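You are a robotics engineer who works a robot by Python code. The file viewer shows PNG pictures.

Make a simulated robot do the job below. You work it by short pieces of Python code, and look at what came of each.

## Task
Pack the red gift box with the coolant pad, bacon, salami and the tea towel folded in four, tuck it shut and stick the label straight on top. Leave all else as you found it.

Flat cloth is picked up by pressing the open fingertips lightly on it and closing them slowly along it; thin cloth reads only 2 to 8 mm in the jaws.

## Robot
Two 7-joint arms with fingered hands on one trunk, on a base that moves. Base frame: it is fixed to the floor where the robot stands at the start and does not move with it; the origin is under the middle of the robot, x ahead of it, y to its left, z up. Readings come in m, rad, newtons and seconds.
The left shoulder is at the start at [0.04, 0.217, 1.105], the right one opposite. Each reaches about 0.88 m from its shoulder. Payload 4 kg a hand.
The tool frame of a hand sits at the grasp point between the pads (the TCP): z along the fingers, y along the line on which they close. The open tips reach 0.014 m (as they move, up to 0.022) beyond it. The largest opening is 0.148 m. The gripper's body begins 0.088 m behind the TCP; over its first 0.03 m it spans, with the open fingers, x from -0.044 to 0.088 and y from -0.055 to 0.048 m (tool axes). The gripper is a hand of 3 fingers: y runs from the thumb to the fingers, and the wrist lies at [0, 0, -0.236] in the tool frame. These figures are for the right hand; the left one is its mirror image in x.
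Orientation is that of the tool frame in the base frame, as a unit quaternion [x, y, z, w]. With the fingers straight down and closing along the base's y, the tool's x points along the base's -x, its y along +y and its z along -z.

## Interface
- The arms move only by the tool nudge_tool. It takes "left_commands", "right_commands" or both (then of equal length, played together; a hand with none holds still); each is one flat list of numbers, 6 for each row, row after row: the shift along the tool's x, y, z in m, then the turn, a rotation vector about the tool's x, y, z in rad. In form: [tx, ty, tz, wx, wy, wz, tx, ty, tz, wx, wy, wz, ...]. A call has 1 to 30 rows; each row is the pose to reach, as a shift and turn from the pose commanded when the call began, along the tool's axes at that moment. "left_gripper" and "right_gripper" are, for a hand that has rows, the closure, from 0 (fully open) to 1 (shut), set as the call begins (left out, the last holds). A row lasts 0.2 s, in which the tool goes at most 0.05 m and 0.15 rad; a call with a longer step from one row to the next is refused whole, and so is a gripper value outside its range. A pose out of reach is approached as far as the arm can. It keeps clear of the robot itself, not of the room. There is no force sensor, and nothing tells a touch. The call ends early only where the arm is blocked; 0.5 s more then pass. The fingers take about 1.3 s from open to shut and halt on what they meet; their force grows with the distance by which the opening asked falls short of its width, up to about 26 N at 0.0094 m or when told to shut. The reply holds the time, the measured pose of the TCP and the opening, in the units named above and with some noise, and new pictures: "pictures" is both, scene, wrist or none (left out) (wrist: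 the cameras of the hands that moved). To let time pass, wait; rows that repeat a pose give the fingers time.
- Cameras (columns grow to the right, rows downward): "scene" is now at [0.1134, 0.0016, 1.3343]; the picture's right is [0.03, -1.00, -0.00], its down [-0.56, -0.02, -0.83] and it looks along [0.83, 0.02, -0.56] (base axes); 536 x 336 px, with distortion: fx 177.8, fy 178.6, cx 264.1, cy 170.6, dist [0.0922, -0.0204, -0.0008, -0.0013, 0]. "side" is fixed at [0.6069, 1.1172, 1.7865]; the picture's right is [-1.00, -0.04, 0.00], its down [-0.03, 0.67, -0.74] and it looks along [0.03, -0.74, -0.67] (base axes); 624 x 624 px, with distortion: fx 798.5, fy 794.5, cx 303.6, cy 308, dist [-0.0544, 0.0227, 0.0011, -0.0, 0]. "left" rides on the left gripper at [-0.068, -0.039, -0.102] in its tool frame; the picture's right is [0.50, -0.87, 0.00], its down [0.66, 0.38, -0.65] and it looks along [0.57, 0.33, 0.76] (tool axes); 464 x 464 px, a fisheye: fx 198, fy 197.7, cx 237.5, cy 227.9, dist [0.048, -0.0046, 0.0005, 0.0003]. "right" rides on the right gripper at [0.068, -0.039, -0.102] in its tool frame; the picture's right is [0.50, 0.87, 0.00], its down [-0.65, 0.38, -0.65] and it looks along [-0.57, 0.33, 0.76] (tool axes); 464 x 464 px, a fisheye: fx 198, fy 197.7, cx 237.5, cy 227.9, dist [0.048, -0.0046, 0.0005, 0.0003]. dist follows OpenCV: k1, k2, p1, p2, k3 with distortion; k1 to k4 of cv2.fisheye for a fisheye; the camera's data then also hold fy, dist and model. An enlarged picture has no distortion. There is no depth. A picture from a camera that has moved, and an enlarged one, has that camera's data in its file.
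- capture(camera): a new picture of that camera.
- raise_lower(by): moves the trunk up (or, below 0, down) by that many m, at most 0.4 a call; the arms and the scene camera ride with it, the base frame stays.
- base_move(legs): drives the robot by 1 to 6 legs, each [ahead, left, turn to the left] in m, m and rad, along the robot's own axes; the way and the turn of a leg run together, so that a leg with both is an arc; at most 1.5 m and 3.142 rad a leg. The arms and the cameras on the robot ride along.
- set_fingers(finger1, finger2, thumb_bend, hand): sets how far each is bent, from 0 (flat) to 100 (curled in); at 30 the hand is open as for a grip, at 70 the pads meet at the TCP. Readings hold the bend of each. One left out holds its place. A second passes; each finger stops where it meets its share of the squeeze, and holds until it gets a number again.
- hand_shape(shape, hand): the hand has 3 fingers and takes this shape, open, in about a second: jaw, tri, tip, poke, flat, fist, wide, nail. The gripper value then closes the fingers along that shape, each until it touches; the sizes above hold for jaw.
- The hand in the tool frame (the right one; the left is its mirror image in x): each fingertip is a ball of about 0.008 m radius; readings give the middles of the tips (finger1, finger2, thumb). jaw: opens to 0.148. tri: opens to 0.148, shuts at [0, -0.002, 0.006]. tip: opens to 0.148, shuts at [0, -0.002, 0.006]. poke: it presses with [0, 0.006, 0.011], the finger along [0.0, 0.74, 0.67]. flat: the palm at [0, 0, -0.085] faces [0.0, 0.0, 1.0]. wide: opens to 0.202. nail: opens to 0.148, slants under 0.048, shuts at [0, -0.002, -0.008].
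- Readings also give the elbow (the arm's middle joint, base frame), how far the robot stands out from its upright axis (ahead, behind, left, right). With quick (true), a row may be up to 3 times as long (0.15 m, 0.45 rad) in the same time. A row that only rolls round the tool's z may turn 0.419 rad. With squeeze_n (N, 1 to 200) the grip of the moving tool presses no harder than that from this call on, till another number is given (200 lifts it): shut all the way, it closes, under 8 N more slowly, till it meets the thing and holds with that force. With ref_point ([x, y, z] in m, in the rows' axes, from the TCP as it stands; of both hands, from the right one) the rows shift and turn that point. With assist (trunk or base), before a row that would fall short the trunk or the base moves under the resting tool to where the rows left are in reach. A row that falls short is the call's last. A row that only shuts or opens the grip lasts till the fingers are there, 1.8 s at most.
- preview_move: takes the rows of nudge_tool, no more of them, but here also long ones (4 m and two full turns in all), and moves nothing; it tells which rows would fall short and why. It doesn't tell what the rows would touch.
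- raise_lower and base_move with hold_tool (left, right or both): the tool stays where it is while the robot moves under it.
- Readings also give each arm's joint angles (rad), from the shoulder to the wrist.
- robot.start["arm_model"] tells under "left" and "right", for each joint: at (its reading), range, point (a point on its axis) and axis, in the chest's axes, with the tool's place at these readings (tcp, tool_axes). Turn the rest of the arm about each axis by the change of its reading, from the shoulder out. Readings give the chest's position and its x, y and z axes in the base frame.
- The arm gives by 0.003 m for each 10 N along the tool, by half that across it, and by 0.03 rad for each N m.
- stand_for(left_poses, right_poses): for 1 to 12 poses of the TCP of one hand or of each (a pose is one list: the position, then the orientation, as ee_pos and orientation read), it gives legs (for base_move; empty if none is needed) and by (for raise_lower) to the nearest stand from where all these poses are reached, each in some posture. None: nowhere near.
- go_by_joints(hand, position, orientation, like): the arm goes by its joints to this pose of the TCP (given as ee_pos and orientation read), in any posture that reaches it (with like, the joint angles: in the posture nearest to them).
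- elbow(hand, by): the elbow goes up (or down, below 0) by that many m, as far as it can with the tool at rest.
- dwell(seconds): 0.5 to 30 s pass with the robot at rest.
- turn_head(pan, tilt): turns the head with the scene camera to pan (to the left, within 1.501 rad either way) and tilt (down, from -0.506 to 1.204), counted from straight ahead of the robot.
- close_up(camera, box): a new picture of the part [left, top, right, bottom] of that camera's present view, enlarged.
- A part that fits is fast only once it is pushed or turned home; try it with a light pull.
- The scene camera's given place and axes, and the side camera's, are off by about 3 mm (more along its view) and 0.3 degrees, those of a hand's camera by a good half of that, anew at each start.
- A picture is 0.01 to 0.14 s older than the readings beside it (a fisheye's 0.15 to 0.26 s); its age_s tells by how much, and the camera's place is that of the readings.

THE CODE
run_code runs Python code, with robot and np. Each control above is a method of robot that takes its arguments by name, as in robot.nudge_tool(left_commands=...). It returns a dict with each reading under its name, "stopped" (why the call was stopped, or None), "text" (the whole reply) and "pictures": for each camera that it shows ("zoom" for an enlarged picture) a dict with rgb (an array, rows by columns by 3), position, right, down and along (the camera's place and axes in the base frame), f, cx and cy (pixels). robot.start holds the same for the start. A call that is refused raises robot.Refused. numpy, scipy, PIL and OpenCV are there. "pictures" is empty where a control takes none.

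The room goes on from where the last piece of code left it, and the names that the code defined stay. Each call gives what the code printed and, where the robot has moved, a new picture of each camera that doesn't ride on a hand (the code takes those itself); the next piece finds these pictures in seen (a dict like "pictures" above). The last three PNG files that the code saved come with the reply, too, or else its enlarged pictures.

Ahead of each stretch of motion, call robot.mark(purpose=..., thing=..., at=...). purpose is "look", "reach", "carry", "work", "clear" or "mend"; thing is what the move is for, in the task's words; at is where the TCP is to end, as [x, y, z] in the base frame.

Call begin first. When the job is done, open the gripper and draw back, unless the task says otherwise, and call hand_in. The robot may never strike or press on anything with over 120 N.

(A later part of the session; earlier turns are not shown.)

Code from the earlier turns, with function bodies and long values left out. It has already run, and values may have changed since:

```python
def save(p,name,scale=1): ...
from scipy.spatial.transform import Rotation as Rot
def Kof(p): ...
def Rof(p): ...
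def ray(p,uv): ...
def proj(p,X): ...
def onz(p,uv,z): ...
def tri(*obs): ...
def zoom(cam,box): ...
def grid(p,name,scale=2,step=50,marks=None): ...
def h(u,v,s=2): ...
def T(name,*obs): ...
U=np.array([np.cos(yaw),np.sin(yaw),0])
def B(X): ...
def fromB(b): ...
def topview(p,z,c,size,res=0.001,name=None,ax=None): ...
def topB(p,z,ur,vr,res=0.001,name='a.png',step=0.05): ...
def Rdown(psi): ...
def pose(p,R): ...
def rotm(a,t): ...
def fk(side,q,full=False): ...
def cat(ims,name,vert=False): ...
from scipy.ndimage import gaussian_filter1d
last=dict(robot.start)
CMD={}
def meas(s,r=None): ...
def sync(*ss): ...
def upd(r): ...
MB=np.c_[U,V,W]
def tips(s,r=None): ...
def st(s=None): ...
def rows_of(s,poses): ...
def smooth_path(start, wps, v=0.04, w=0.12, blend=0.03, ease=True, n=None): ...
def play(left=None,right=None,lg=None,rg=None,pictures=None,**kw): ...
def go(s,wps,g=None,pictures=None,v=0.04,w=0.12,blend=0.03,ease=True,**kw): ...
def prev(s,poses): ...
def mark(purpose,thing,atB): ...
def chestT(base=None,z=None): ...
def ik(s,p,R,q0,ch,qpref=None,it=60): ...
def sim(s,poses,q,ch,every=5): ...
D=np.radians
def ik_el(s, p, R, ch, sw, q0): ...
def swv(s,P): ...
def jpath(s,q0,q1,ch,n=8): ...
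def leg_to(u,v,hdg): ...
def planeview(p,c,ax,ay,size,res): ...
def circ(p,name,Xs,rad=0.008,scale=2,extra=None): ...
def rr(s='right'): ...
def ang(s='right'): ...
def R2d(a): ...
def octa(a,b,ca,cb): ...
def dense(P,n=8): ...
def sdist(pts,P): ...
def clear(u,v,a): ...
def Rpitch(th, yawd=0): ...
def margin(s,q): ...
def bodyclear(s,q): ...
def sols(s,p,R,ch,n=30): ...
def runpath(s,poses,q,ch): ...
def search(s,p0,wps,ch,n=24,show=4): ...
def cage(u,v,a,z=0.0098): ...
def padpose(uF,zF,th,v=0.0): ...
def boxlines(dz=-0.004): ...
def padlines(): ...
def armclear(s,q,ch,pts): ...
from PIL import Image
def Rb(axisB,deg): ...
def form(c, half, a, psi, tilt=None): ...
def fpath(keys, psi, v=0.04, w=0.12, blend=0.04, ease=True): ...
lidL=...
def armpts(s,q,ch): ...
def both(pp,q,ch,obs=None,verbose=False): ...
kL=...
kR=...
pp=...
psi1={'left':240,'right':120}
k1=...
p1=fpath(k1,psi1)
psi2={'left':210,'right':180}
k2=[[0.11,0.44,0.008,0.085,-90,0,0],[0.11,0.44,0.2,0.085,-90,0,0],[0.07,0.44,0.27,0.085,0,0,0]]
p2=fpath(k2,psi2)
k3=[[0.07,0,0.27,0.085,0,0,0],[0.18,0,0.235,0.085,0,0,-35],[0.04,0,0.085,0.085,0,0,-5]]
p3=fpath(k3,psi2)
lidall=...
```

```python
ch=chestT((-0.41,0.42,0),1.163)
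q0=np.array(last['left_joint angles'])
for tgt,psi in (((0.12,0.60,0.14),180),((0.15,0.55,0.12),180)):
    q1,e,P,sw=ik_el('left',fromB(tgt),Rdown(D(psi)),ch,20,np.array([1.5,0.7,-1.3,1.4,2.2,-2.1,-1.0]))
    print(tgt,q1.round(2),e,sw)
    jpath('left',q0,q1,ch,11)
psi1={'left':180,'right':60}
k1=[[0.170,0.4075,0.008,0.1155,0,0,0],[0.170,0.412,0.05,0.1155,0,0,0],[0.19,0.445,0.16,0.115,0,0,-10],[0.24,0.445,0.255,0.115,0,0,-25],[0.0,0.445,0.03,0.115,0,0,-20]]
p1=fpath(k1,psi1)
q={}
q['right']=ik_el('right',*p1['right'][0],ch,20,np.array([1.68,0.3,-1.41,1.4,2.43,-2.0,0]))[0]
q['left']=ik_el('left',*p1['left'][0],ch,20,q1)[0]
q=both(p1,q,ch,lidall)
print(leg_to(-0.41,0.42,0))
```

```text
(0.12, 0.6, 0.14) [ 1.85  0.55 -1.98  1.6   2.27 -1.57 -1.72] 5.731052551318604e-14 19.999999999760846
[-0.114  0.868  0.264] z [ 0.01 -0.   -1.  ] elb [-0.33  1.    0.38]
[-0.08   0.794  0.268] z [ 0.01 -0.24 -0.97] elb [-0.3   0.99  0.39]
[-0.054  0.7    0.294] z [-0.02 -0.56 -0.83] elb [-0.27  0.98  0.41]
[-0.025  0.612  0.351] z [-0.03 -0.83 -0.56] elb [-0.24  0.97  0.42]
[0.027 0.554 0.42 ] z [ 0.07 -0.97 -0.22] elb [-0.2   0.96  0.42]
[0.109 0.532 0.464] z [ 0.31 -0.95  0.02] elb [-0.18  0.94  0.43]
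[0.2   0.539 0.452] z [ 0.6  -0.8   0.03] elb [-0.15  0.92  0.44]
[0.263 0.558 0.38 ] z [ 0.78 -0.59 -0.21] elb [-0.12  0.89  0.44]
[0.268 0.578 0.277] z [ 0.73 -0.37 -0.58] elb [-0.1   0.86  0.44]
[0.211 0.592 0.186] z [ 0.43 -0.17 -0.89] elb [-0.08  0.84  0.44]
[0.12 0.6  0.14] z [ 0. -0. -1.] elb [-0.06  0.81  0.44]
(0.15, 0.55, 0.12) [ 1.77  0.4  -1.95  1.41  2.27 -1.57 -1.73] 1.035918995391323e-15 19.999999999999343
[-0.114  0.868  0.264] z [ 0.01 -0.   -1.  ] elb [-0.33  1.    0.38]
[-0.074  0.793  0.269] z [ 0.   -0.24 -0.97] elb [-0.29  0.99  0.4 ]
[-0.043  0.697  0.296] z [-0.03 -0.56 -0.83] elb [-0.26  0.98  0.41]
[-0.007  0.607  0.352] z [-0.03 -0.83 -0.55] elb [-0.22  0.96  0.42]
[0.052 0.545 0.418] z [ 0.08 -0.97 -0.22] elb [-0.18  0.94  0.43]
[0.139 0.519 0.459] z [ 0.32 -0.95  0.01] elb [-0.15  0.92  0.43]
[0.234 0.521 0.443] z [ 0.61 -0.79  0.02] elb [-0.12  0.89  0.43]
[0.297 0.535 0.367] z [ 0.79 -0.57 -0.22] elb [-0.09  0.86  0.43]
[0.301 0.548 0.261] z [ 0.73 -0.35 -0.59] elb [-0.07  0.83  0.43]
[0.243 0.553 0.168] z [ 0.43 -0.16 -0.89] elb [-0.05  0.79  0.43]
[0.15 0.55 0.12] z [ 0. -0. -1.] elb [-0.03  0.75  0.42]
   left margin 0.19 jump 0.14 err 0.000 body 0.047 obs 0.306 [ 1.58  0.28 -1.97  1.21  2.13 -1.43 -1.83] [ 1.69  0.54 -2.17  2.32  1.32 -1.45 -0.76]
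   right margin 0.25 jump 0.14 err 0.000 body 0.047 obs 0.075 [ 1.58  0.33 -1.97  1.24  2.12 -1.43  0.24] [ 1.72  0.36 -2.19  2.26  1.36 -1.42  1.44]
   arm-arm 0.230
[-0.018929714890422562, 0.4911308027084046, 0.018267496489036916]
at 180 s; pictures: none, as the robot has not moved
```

```python
mark('reach','tea towel',(0.17,0.292,0.04))
upd(robot.raise_lower(by=0.06)); sync()
r=upd(robot.base_move(legs=[leg_to(-0.41,0.42,0)])); sync(); print(r['text'])
st()
pr=smooth_path(CMD['right'],[((0.16,0.31,0.07),Rdown(D(60))),((0.17,0.292,0.04),Rdown(D(60)))])
prev('right',pr)
q=sim('right',pr,np.array(last['right_joint angles']),chestT(),3)
pc=r['pictures']['scene']
topB(pc,0.0,(-0.12,0.45),(0.1,0.72),0.0008,'b.png',0.05)
```

```text
t: 185.9
left_ee_pos: [0.6644, 1.029, 1.0637]
left_orientation: [-0.218, 0.976, 0.0, 0.0]
left_width: 0.148
left_shape: jaw
left_bend: [30.0, 30.0, 30.0]
left_fingertips: [[-0.0707, 0.0409, 0.0061], [0.0706, 0.0417, 0.0059], [-0.0003, -0.0822, 0.0063]]
left_joint angles: [2.047, 1.52, -1.545, 2.122, -2.34, 2.604, -1.274]
left_elbow: [0.4858, 1.2157, 1.1824]
right_ee_pos: [0.7166, 0.6039, 1.0227]
right_orientation: [-0.008, 1.0, 0.001, 0.001]
right_width: 0.1475
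right_shape: wide
right_bend: [29.0, 29.0, 31.0]
right_fingertips: [[0.0723, 0.0414, 0.0057], [-0.0723, 0.042, 0.0052], [-0.0005, -0.083, 0.0043]]
right_joint angles: [1.677, 0.086, -1.393, 1.545, 2.44, -2.189, 0.401]
right_elbow: [0.5898, 0.3564, 1.2071]
trunk travel left (down, up): [-0.332, 0.174]
robot x, y, heading: [0.2529, 0.6711, -0.257]
stands out: [0.534, 0.276, 0.649, 0.282]
chest position: [0.2606, 0.6746, 1.1611]
chest axes: [[0.9662, -0.2576, -0.0038], [0.2576, 0.9663, -0.0019], [0.0042, 0.0008, 1.0]]
head pan, tilt: [0.028, 0.588]
left tcpB [-0.1034  0.8676  0.2597] err [0. 0. 0.] rot [0. 0. 0.] w 0.148 jaw [30.0, 30.0, 30.0] q [2.047, 1.52, -1.545, 2.122, -2.34, 2.604, -1.274] elb [-0.3238  1.0024  0.3784]
   tips [[-0.0755, 0.9444, 0.2536], [-0.1842, 0.8542, 0.2538], [-0.0503, 0.8049, 0.2534]]
right tcpB [0.0559 0.47   0.2187] err [0. 0. 0.] rot [0. 0. 0.] w 0.1475 wide [29.0, 29.0, 31.0] q [1.677, 0.086, -1.393, 1.545, 2.44, -2.189, 0.401] elb [-0.0034  0.1983  0.4031]
   tips [[-0.0249, 0.4903, 0.2129], [0.1141, 0.5301, 0.2137], [0.0789, 0.3903, 0.2142]]
t 185.9 base [-0.4096  0.4164] 0.1 chest z 1.1611 stopped None
every row is in reach
right fingertips at the last pose, as now bent (base frame): [[0.76, 0.485, 0.839], [0.862, 0.383, 0.839], [0.723, 0.345, 0.839]]
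0 [0.061 0.462 0.211] [ 1.65  0.11 -1.4   1.54  2.41 -2.18  0.41] err 0.000 elb [-0.    0.19  0.39]
3 [0.101 0.401 0.155] [ 1.55  0.25 -1.42  1.54  2.26 -2.11  0.51] err 0.000 elb [-0.01  0.15  0.35]
6 [0.144 0.335 0.093] [ 1.43  0.35 -1.42  1.43  2.1  -2.02  0.56] err 0.000 elb [-0.02  0.11  0.31]
9 [0.17  0.292 0.04 ] [ 1.32  0.39 -1.39  1.3   1.96 -1.94  0.47] err 0.000 elb [-0.03  0.09  0.28]
at 186 s; pictures: scene, side, b.png
```

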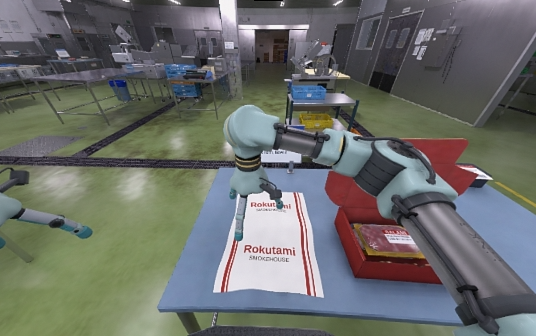

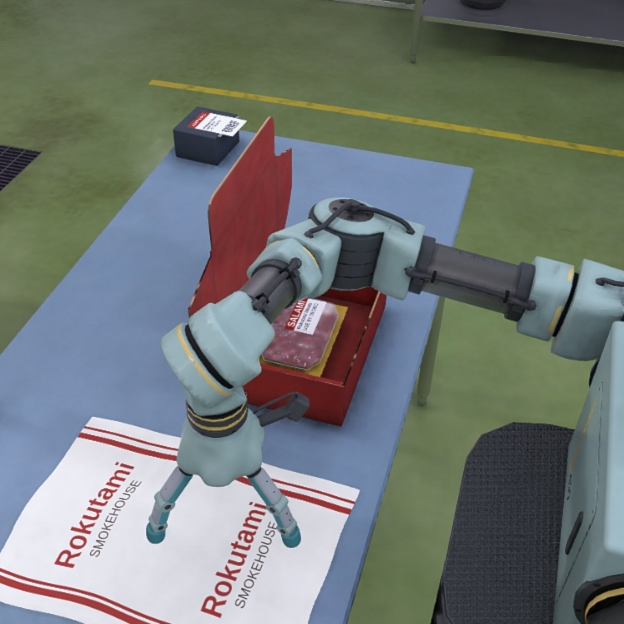

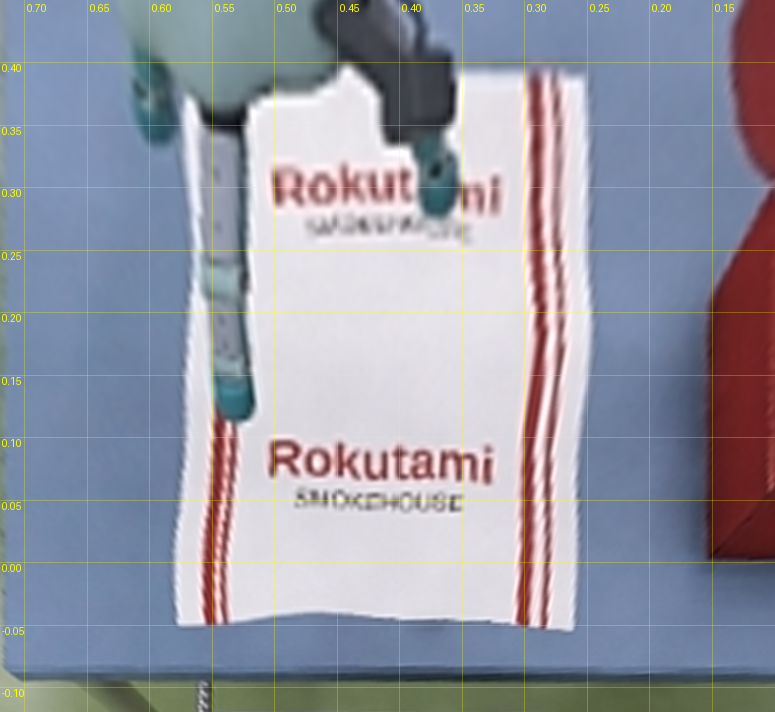

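```python
z1=zoom('scene',[205,85,355,235]); z2=zoom('side',[130,220,350,500])
q=np.array(last['right_joint angles']); ch=chestT(); t,Rc,P,A=fk('right',q,True); Pw=[ch[0]+ch[1]@x for x in P]
p,R=meas('right')
wc=p-0.236*R[:,2]
print([B(x).round(3) for x in Pw],B(wc))
off=np.array([0.036,-0.071,0])
marks=[fromB(B(wc)+off+[0,0,dz]) for dz in (-0.08,-0.04,0,0.01)]
a=circ(z1,None,[wc],rad=0.06,scale=1,extra=[marks]); b=circ(z2,None,[wc],rad=0.06,scale=1,extra=[marks])
print(a.size,b.size)
cat([a,b],'a.png')
```

```text
[array([-0.367,  0.276,  0.358]), array([-0.367,  0.206,  0.358]), array([-0.259,  0.196,  0.37 ]), array([-0.003,  0.203,  0.402]), array([0.035, 0.287, 0.422]), array([0.052, 0.472, 0.457]), array([0.052, 0.472, 0.402])] [0.0555 0.4695 0.4547]
(536, 332) (624, 624)
at 186 s; pictures: a.png
```

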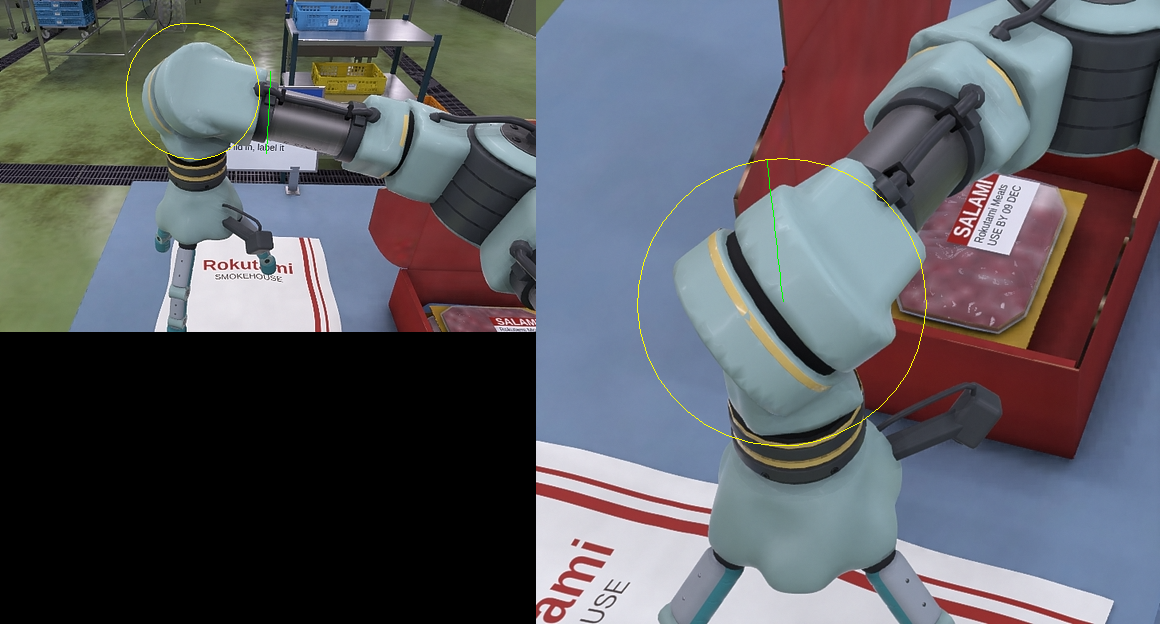

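```python
mark('reach','tea towel',(0.17,0.295,0.04))
pr=smooth_path(CMD['right'],[((0.155,0.315,0.075),Rdown(D(60))),((0.17,0.295,0.04),Rdown(D(60)))])
r=play(right=pr,left=[CMD['left']],rg=0.656,lg=0.53,pictures='wrist')
pR=r['pictures']['right']
st()
ch=chestT()
tgt=fromB((0.15,0.545,0.10));Rt=Rdown(D(180))
q1,e,P,sw=ik_el('left',tgt,Rt,ch,10,np.array([1.5,0.7,-1.3,1.4,2.2,-2.1,-1.0]))
print(q1.round(2),e)
mark('reach','tea towel',(0.15,0.545,0.10))
try:
    r=upd(robot.go_by_joints(hand='left',position=[float(x) for x in tgt],orientation=[float(x) for x in Rot.from_matrix(Rt).as_quat()],like=[float(x) for x in q1]))
    print(r['stopped'],r['text'][:300]); CMD['left']=(tgt,Rt)
except robot.Refused as ex:
    print('refused',ex)
st()
pR=robot.capture(camera='right')['pictures']['right']; pL=robot.capture(camera='left')['pictures']['left']
cat([Image.fromarray(pL['rgb']),Image.fromarray(pR['rgb'])],'a.png')
topB(pR,-0.003,(-0.08,0.42),(0.2,0.62),0.0007,'b.png',0.05)
topB(pL,-0.003,(-0.08,0.42),(0.2,0.62),0.0007,'c.png',0.05)
```

```text
left tcpB [-0.1035  0.8681  0.2596] err [-0.0001  0.0005 -0.0001] rot [ 0.0043 -0.0011 -0.002 ] w 0.0693 jaw [51.0, 51.0, 51.0] q [2.046, 1.524, -1.546, 2.121, -2.339, 2.601, -1.274] elb [-0.3255  1.0004  0.3773]
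   tips [[-0.0886, 0.9082, 0.2534], [-0.1448, 0.8604, 0.2541], [-0.0749, 0.8351, 0.2538]]
right tcpB [0.1687 0.2966 0.0398] err [-0.0013  0.0016 -0.0002] rot [ 0.0052  0.0022 -0.0027] w 0.0698 wide [52.0, 51.0, 51.0] q [1.337, 0.384, -1.412, 1.321, 1.967, -1.929, 0.494] elb [-0.0275  0.0943  0.2786]
   tips [[0.1467, 0.3337, 0.0341], [0.2116, 0.2968, 0.0343], [0.1466, 0.2594, 0.0335]]
t 188.3 base [-0.4096  0.4164] 0.1 chest z 1.1617 stopped None
[ 1.64  0.43 -1.77  1.45  2.17 -1.7  -1.61] 3.0482092584365366e-14
None t: 195.1
left_ee_pos: [0.8262, 0.6512, 0.9051]
left_orientation: [-0.61, 0.792, -0.001, -0.001]
left_width: 0.0695
left_shape: jaw
left_bend: [51.0, 51.0, 51.0]
left_fingertips: [[-0.0372, 0.0211, 0.0061], [0.0366, 0.0207, 0.0054], [-0.0006, -0.0436, 0.006]]
left_joint angles: [1.635, 0.443, -1.742,
left tcpB [0.1497 0.5438 0.1011] err [-0.0003 -0.0012  0.0011] rot [ 0.0004  0.0028 -0.0005] w 0.0695 jaw [51.0, 51.0, 51.0] q [1.635, 0.443, -1.742, 1.477, 2.164, -1.716, -1.592] elb [-0.0237  0.7668  0.3763]
   tips [[0.1286, 0.581, 0.0949], [0.129, 0.5072, 0.0958], [0.1933, 0.5444, 0.0951]]
right tcpB [0.1682 0.2965 0.0397] err [-0.0018  0.0015 -0.0003] rot [ 0.0026  0.0011 -0.0027] w 0.0698 wide [51.0, 51.0, 51.0] q [1.335, 0.386, -1.407, 1.332, 1.965, -1.936, 0.504] elb [-0.0283  0.0925  0.2802]
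   tips [[0.1462, 0.3335, 0.034], [0.2112, 0.2966, 0.0343], [0.1462, 0.2593, 0.0333]]
t 195.1 base [-0.4096  0.4164] 0.1 chest z 1.161 stopped None
at 195 s; pictures: scene, side, a.png, b.png, c.png
```

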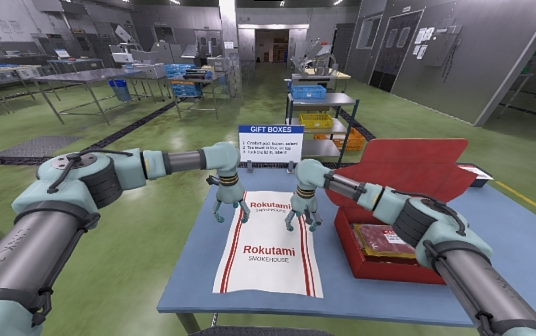

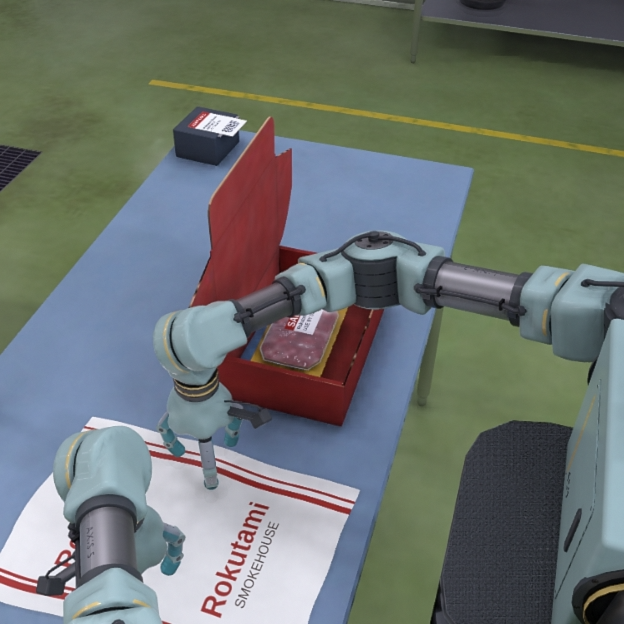

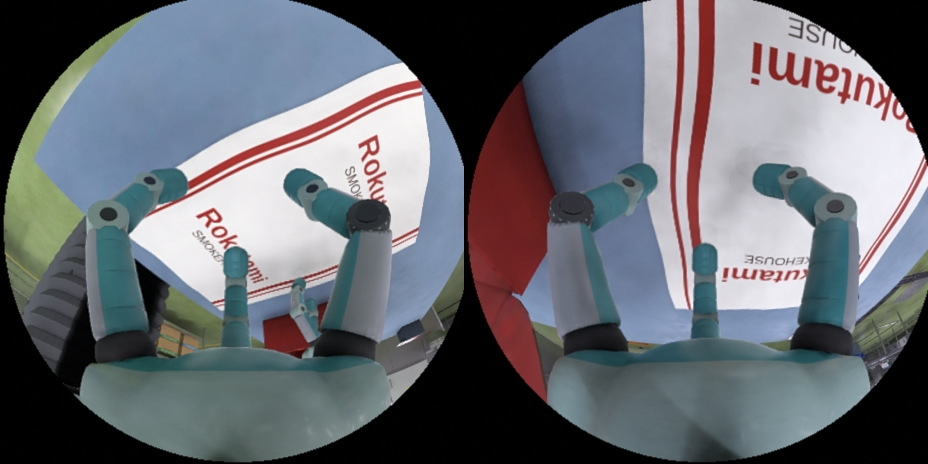

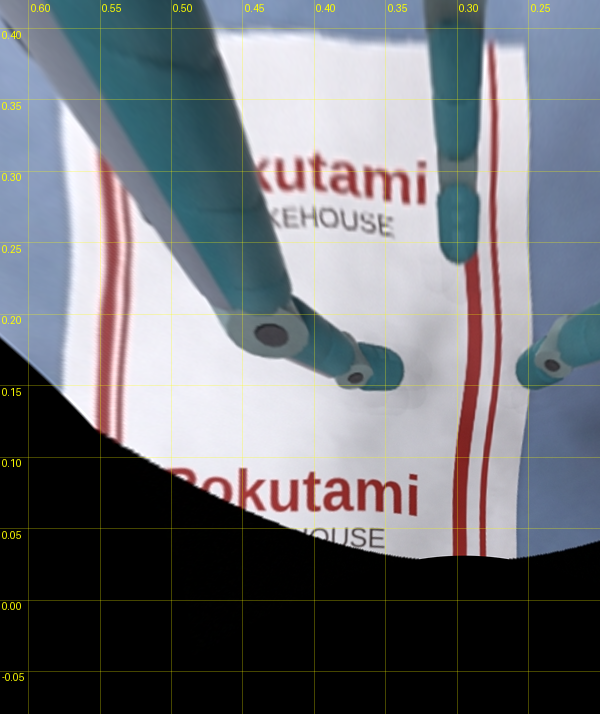

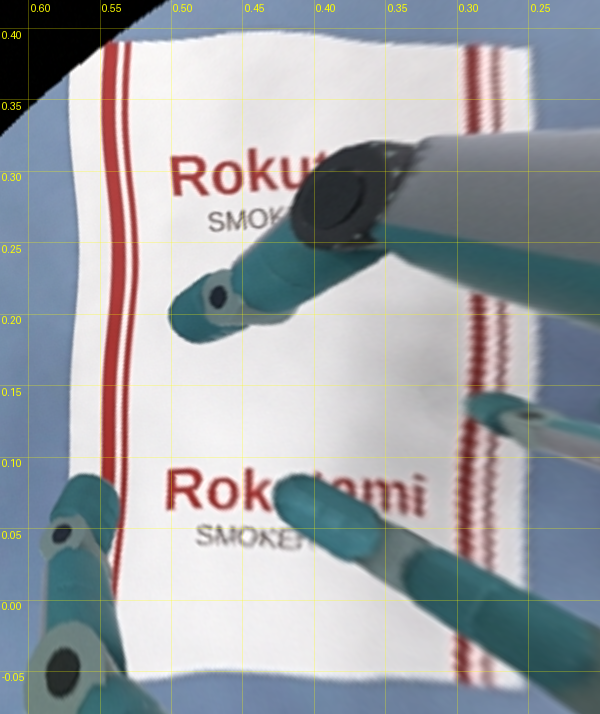

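```python
mark('reach','tea towel',(0.168,0.293,0.009))
pl=smooth_path(CMD['left'],[((0.167,0.523,0.04),Rdown(D(180))),((0.167,0.523,0.0105),Rdown(D(180)))],v=0.02)
pr=smooth_path(CMD['right'],[((0.169,0.292,0.009),Rdown(D(60)))],n=len(pl))
r=play(left=pl,right=pr,pictures='wrist')
st()
print(last['left_fingertips'],last['right_fingertips'])
pR=robot.capture(camera='right')['pictures']['right']; pL=robot.capture(camera='left')['pictures']['left']
cat([Image.fromarray(pL['rgb']).resize((696,696)),Image.fromarray(pR['rgb']).resize((696,696))],'a.png')
```

```text
left tcpB [0.1664 0.5226 0.0124] err [-0.0006 -0.0004  0.0019] rot [ 0.0016  0.0012 -0.0005] w 0.0696 jaw [51.0, 51.0, 51.0] q [1.454, 0.344, -1.724, 1.297, 1.991, -1.611, -1.691] elb [-0.0153  0.7318  0.3113]
   tips [[0.1444, 0.559, 0.0062], [0.1457, 0.486, 0.007], [0.21, 0.5232, 0.0065]]
right tcpB [0.1687 0.2924 0.0122] err [-0.0003  0.0004  0.0032] rot [-0.0008 -0.0018 -0.0027] w 0.0698 wide [52.0, 51.0, 51.0] q [1.279, 0.382, -1.398, 1.304, 1.894, -1.885, 0.454] elb [-0.031   0.0938  0.2629]
   tips [[0.1467, 0.3294, 0.0064], [0.2117, 0.2925, 0.007], [0.1467, 0.2552, 0.0057]]
t 196.9 base [-0.4096  0.4164] 0.1 chest z 1.1608 stopped None
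[[-0.0364, 0.022, 0.0061], [0.0366, 0.0207, 0.0054], [-0.0006, -0.0436, 0.006]] [[0.0375, 0.0212, 0.0057], [-0.0372, 0.0215, 0.0053], [0.0006, -0.0432, 0.0065]]
at 197 s; pictures: scene, side, a.png
```

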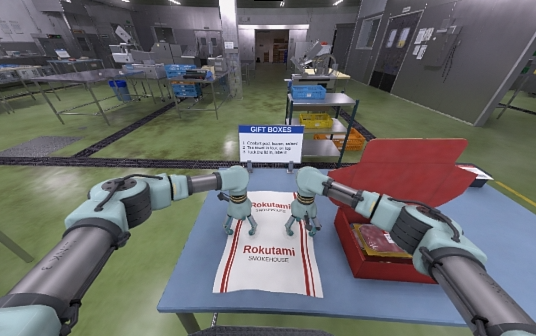

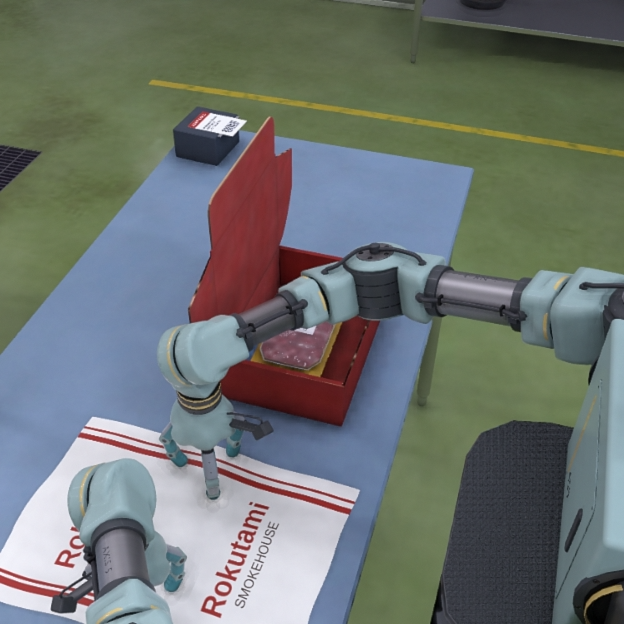

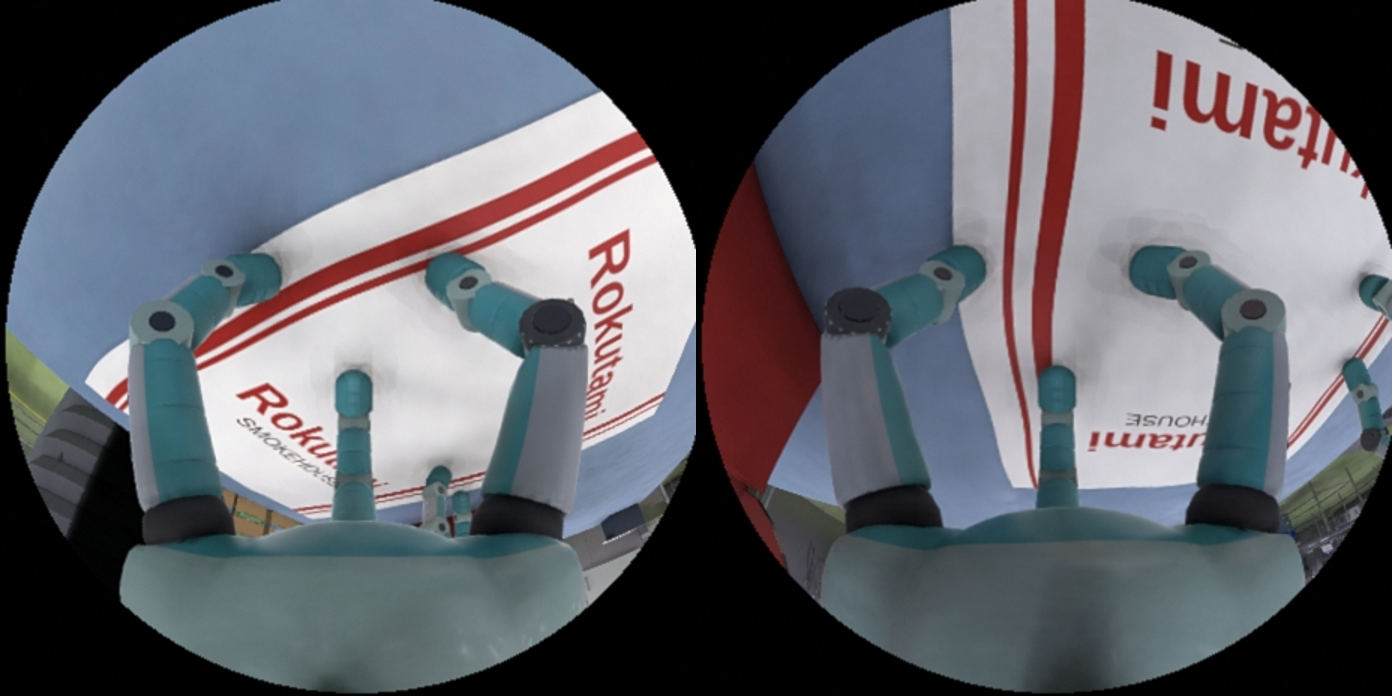

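```python
def gof(s,op): return float(np.clip(1-op/(0.202 if last[s+'_shape']=='wide' else 0.148),0,1))
mark('reach','tea towel',(0.168,0.293,0.009))
pics=[]
for op in (0.055,0.04,0.025,0.012,0.0):
    r=play(left=[CMD['left']]*2,right=[CMD['right']]*2,lg=gof('left',op),rg=gof('right',op))
    print(op,last['t'],last['left_width'],last['right_width'],B(last['left_ee_pos']).round(4),B(last['right_ee_pos']).round(4))
st()
pR=robot.capture(camera='right')['pictures']['right']; pL=robot.capture(camera='left')['pictures']['left']
cat([Image.fromarray(pL['rgb']).resize((696,696)),Image.fromarray(pR['rgb']).resize((696,696))],'a.png')
save(zoom('side',[40,400,380,624]),'b.png',1.6)
```

```text
0.055 198.5 0.056 0.0527 [0.1662 0.5224 0.0126] [0.1686 0.2925 0.0117]
0.04 200.4 0.0396 0.031 [0.1661 0.5224 0.0119] [0.1696 0.2932 0.0103]
0.025 206.2 0.0255 0.0394 [0.1661 0.5226 0.0122] [0.1691 0.293  0.0116]
0.012 212.1 0.0117 0.0404 [0.1661 0.5223 0.0125] [0.1694 0.293  0.0114]
0.0 217.4 0.0001 0.0395 [0.1661 0.5232 0.0113] [0.1693 0.2928 0.0116]
left tcpB [0.1661 0.5232 0.0113] err [-0.0009  0.0002  0.0008] rot [ 0.0004  0.0028 -0.0005] w 0.0001 jaw [71.0, 71.0, 70.0] q [1.454, 0.344, -1.724, 1.297, 1.993, -1.613, -1.689] elb [-0.0171  0.7313  0.3153]
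   tips [[0.1617, 0.5272, 0.0047], [0.1624, 0.5195, 0.0042], [0.1702, 0.5231, 0.0043]]
right tcpB [0.1693 0.2928 0.0116] err [0.0003 0.0008 0.0026] rot [ 0.      0.     -0.0027] w 0.0395 wide [59.0, 59.0, 59.0] q [1.281, 0.38, -1.4, 1.302, 1.894, -1.887, 0.454] elb [-0.0332  0.0965  0.2636]
   tips [[0.1559, 0.317, 0.0049], [0.1966, 0.2933, 0.0057], [0.1559, 0.2683, 0.0055]]
t 217.4 base [-0.4096  0.4164] 0.1 chest z 1.1607 stopped None
at 217 s; pictures: scene, side, a.png, b.png
```

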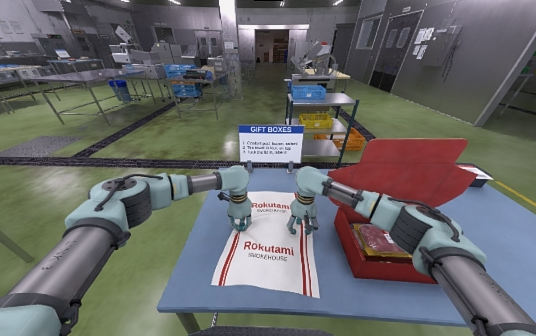

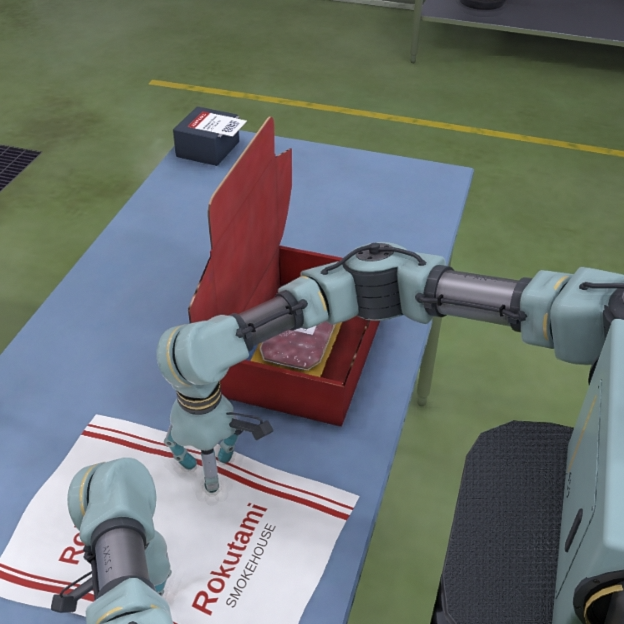

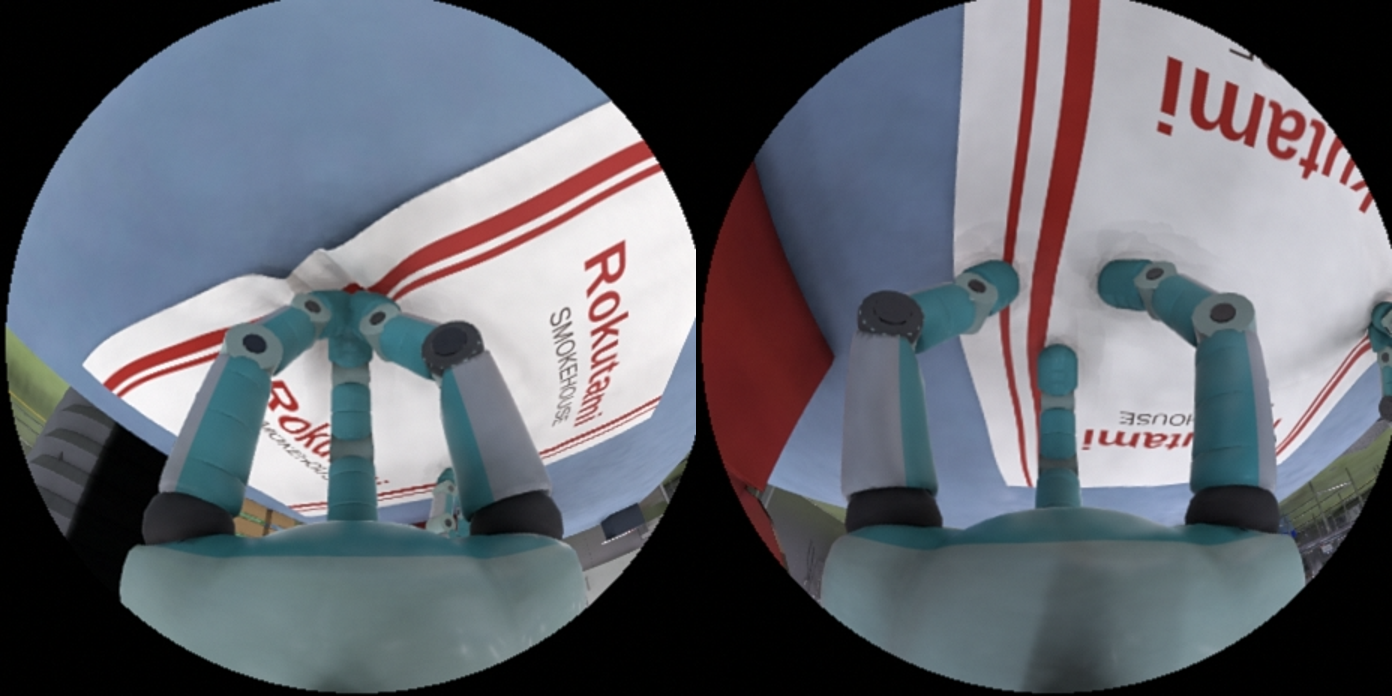

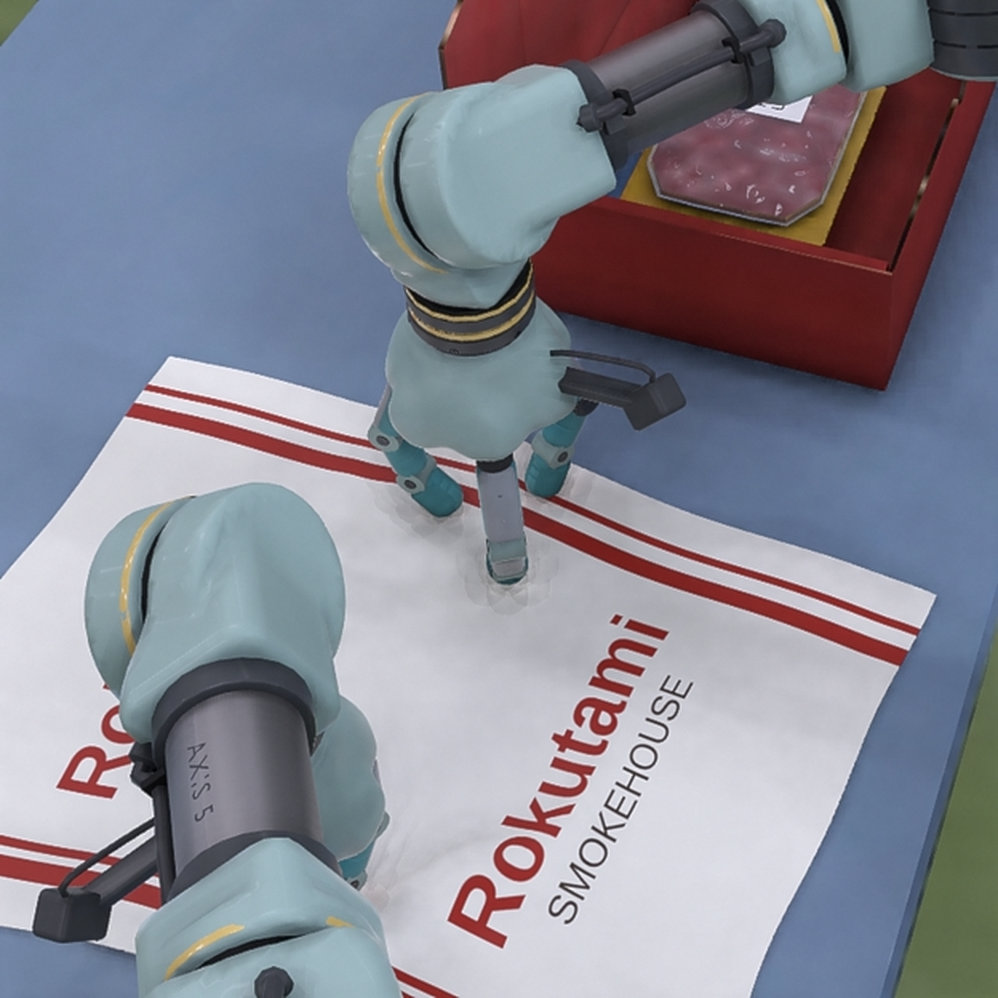

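```python
a=zoom('left',[160,130,310,280]); b=zoom('right',[160,130,310,280]); c=zoom('scene',[205,190,335,260])
cat([Image.fromarray(a['rgb']).resize((700,700),Image.LANCZOS),Image.fromarray(b['rgb']).resize((700,700),Image.LANCZOS)],'a.png')
save(c,'b.png',2)
print(last['left_fingertips'],last['right_fingertips'])
ps=robot.capture(camera='side')['pictures']['side']; pc=robot.capture(camera='scene')['pictures']['scene']
topB(pc,0.0,(-0.12,0.45),(0.1,0.72),0.0008,'c.png',0.05)
```

```text
[[-0.004, 0.0044, 0.0066], [0.0037, 0.0037, 0.0071], [0.0001, -0.0041, 0.007]] [[0.0237, 0.0144, 0.0067], [-0.0234, 0.014, 0.0059], [-0.0005, -0.0279, 0.0061]]
at 217 s; pictures: a.png, b.png, c.png
```

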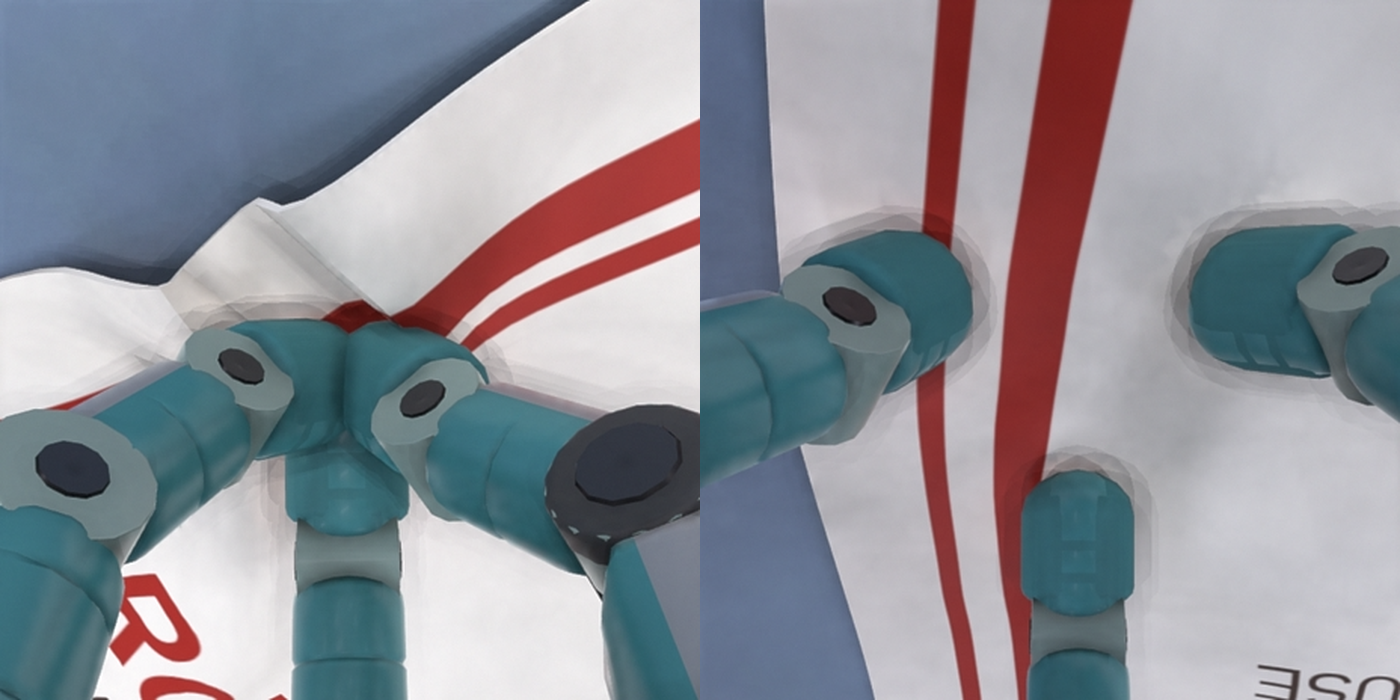

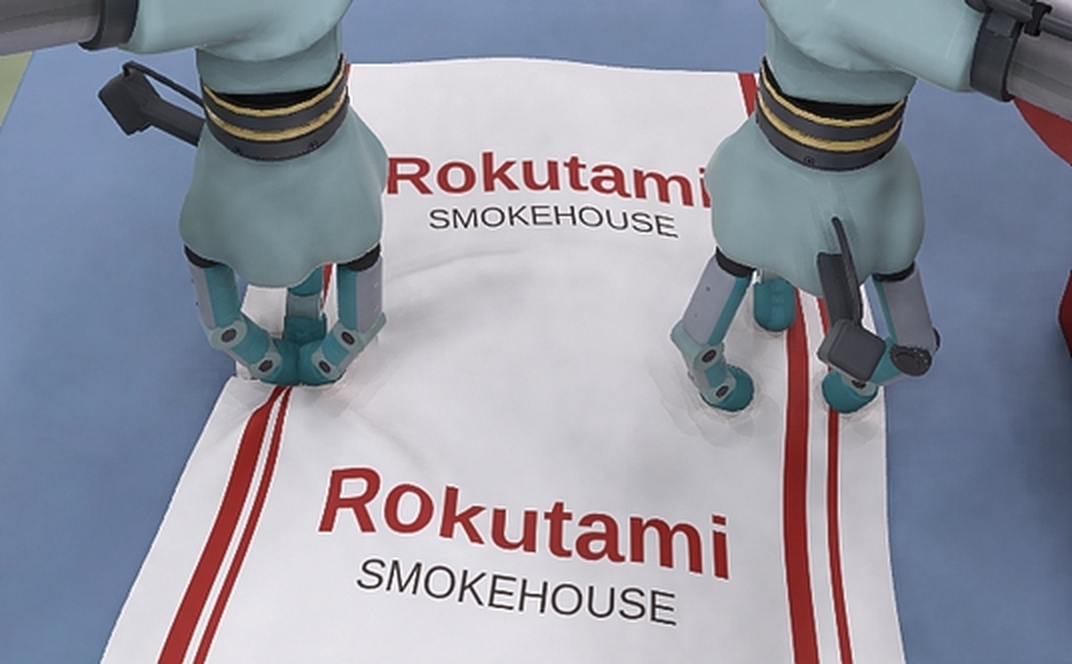

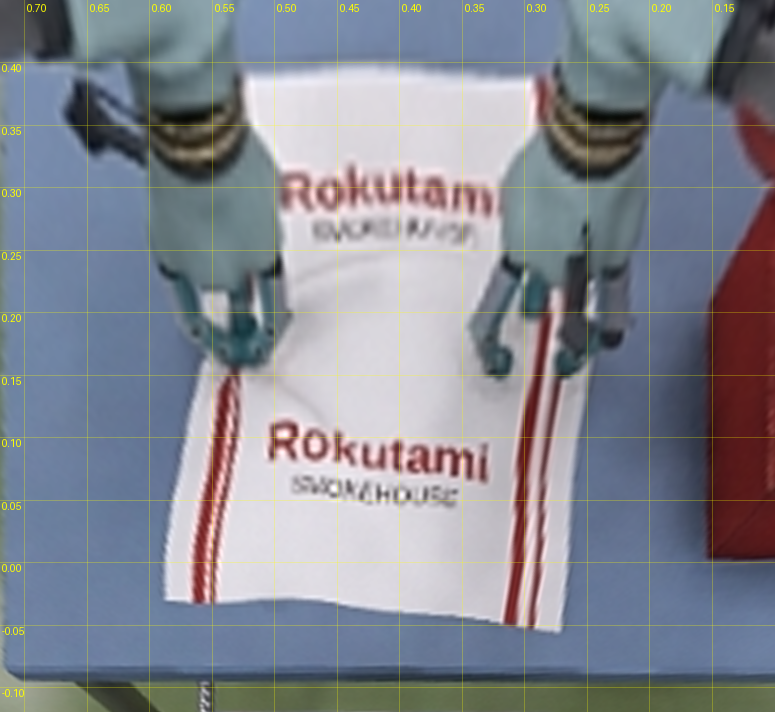

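```python
mark('work','tea towel',(0.167,0.521,0.032))
r=go('left',[((0.167,0.521,0.032),Rdown(D(180)))],v=0.008)
st()
print(last['left_fingertips'])
a=zoom('left',[140,110,330,300]); b=zoom('right',[140,110,330,300]); c=zoom('scene',[205,190,335,260])
cat([Image.fromarray(a['rgb']).resize((700,700),Image.LANCZOS),Image.fromarray(b['rgb']).resize((700,700),Image.LANCZOS)],'a.png')
save(c,'b.png',2)
```

```text
left tcpB [0.1668 0.5208 0.0331] err [-0.0002 -0.0002  0.0011] rot [ 0.      0.     -0.0005] w 0.0001 jaw [70.0, 71.0, 70.0] q [1.491, 0.346, -1.721, 1.318, 2.033, -1.648, -1.665] elb [-0.0123  0.7332  0.3252]
   tips [[0.1641, 0.526, 0.0262], [0.1637, 0.5163, 0.0271], [0.1728, 0.5201, 0.0261]]
right tcpB [0.169  0.293  0.0113] err [0.     0.001  0.0023] rot [ 0.0011 -0.0026 -0.0009] w 0.0404 wide [58.0, 59.0, 59.0] q [1.281, 0.382, -1.4, 1.306, 1.892, -1.887, 0.457] elb [-0.031   0.0912  0.2587]
   tips [[0.1542, 0.3192, 0.005], [0.1963, 0.2934, 0.0054], [0.1555, 0.2686, 0.0052]]
t 219.6 base [-0.4095  0.4164] 0.1 chest z 1.1616 stopped None
[[-0.0052, 0.0027, 0.0069], [0.0045, 0.0031, 0.006], [0.0007, -0.006, 0.007]]
at 222 s; pictures: scene, side, a.png, b.png
```

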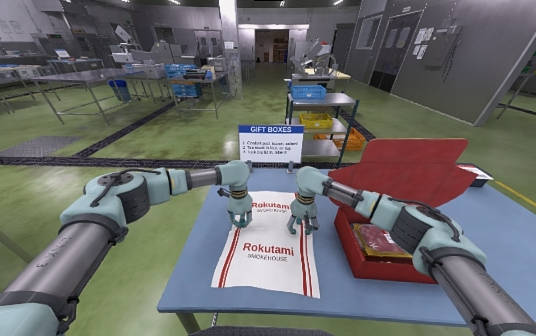

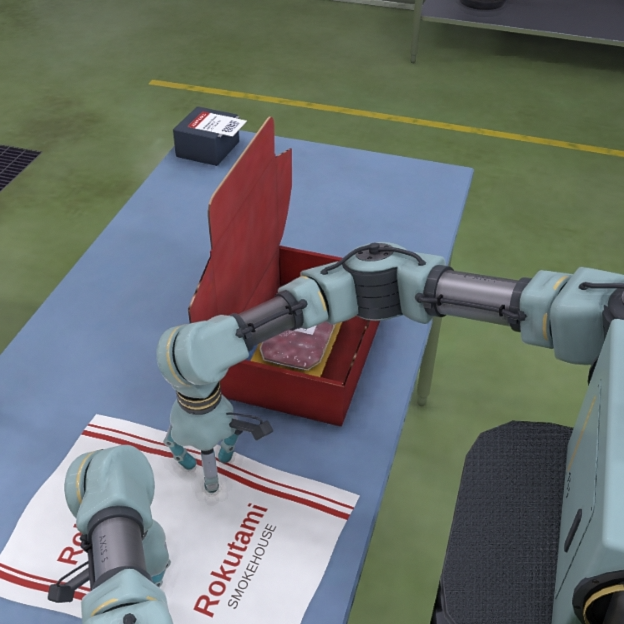

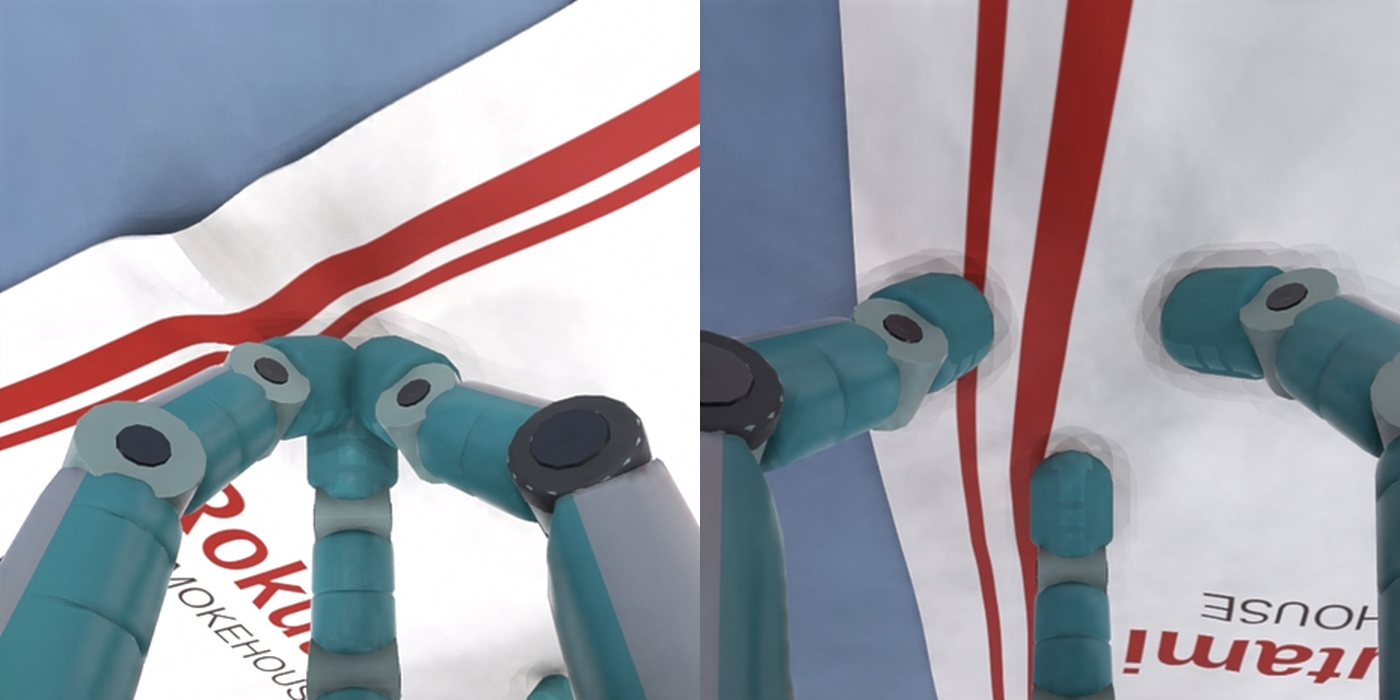

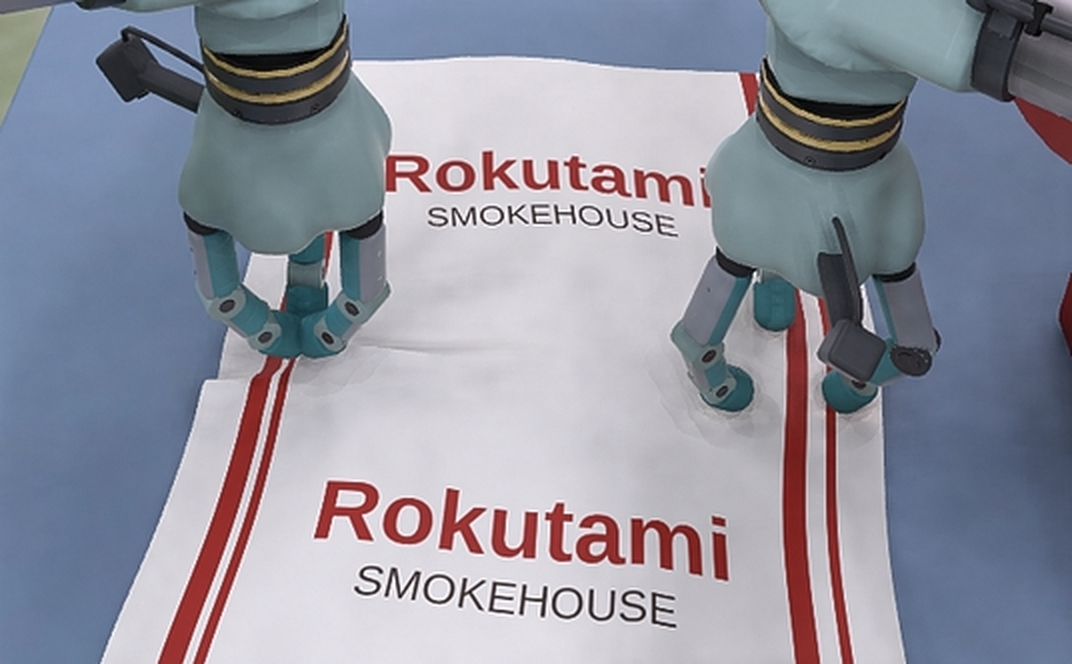

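```python
pL=robot.capture(camera='left')['pictures']['left']; pc=robot.capture(camera='scene')['pictures']['scene']
topB(pL,-0.002,(-0.1,0.42),(0.22,0.64),0.0007,'a.png',0.05)
topB(pc,0.0,(-0.1,0.42),(0.22,0.64),0.0007,'b.png',0.05)
```

```text
at 224 s; pictures: a.png, b.png
```

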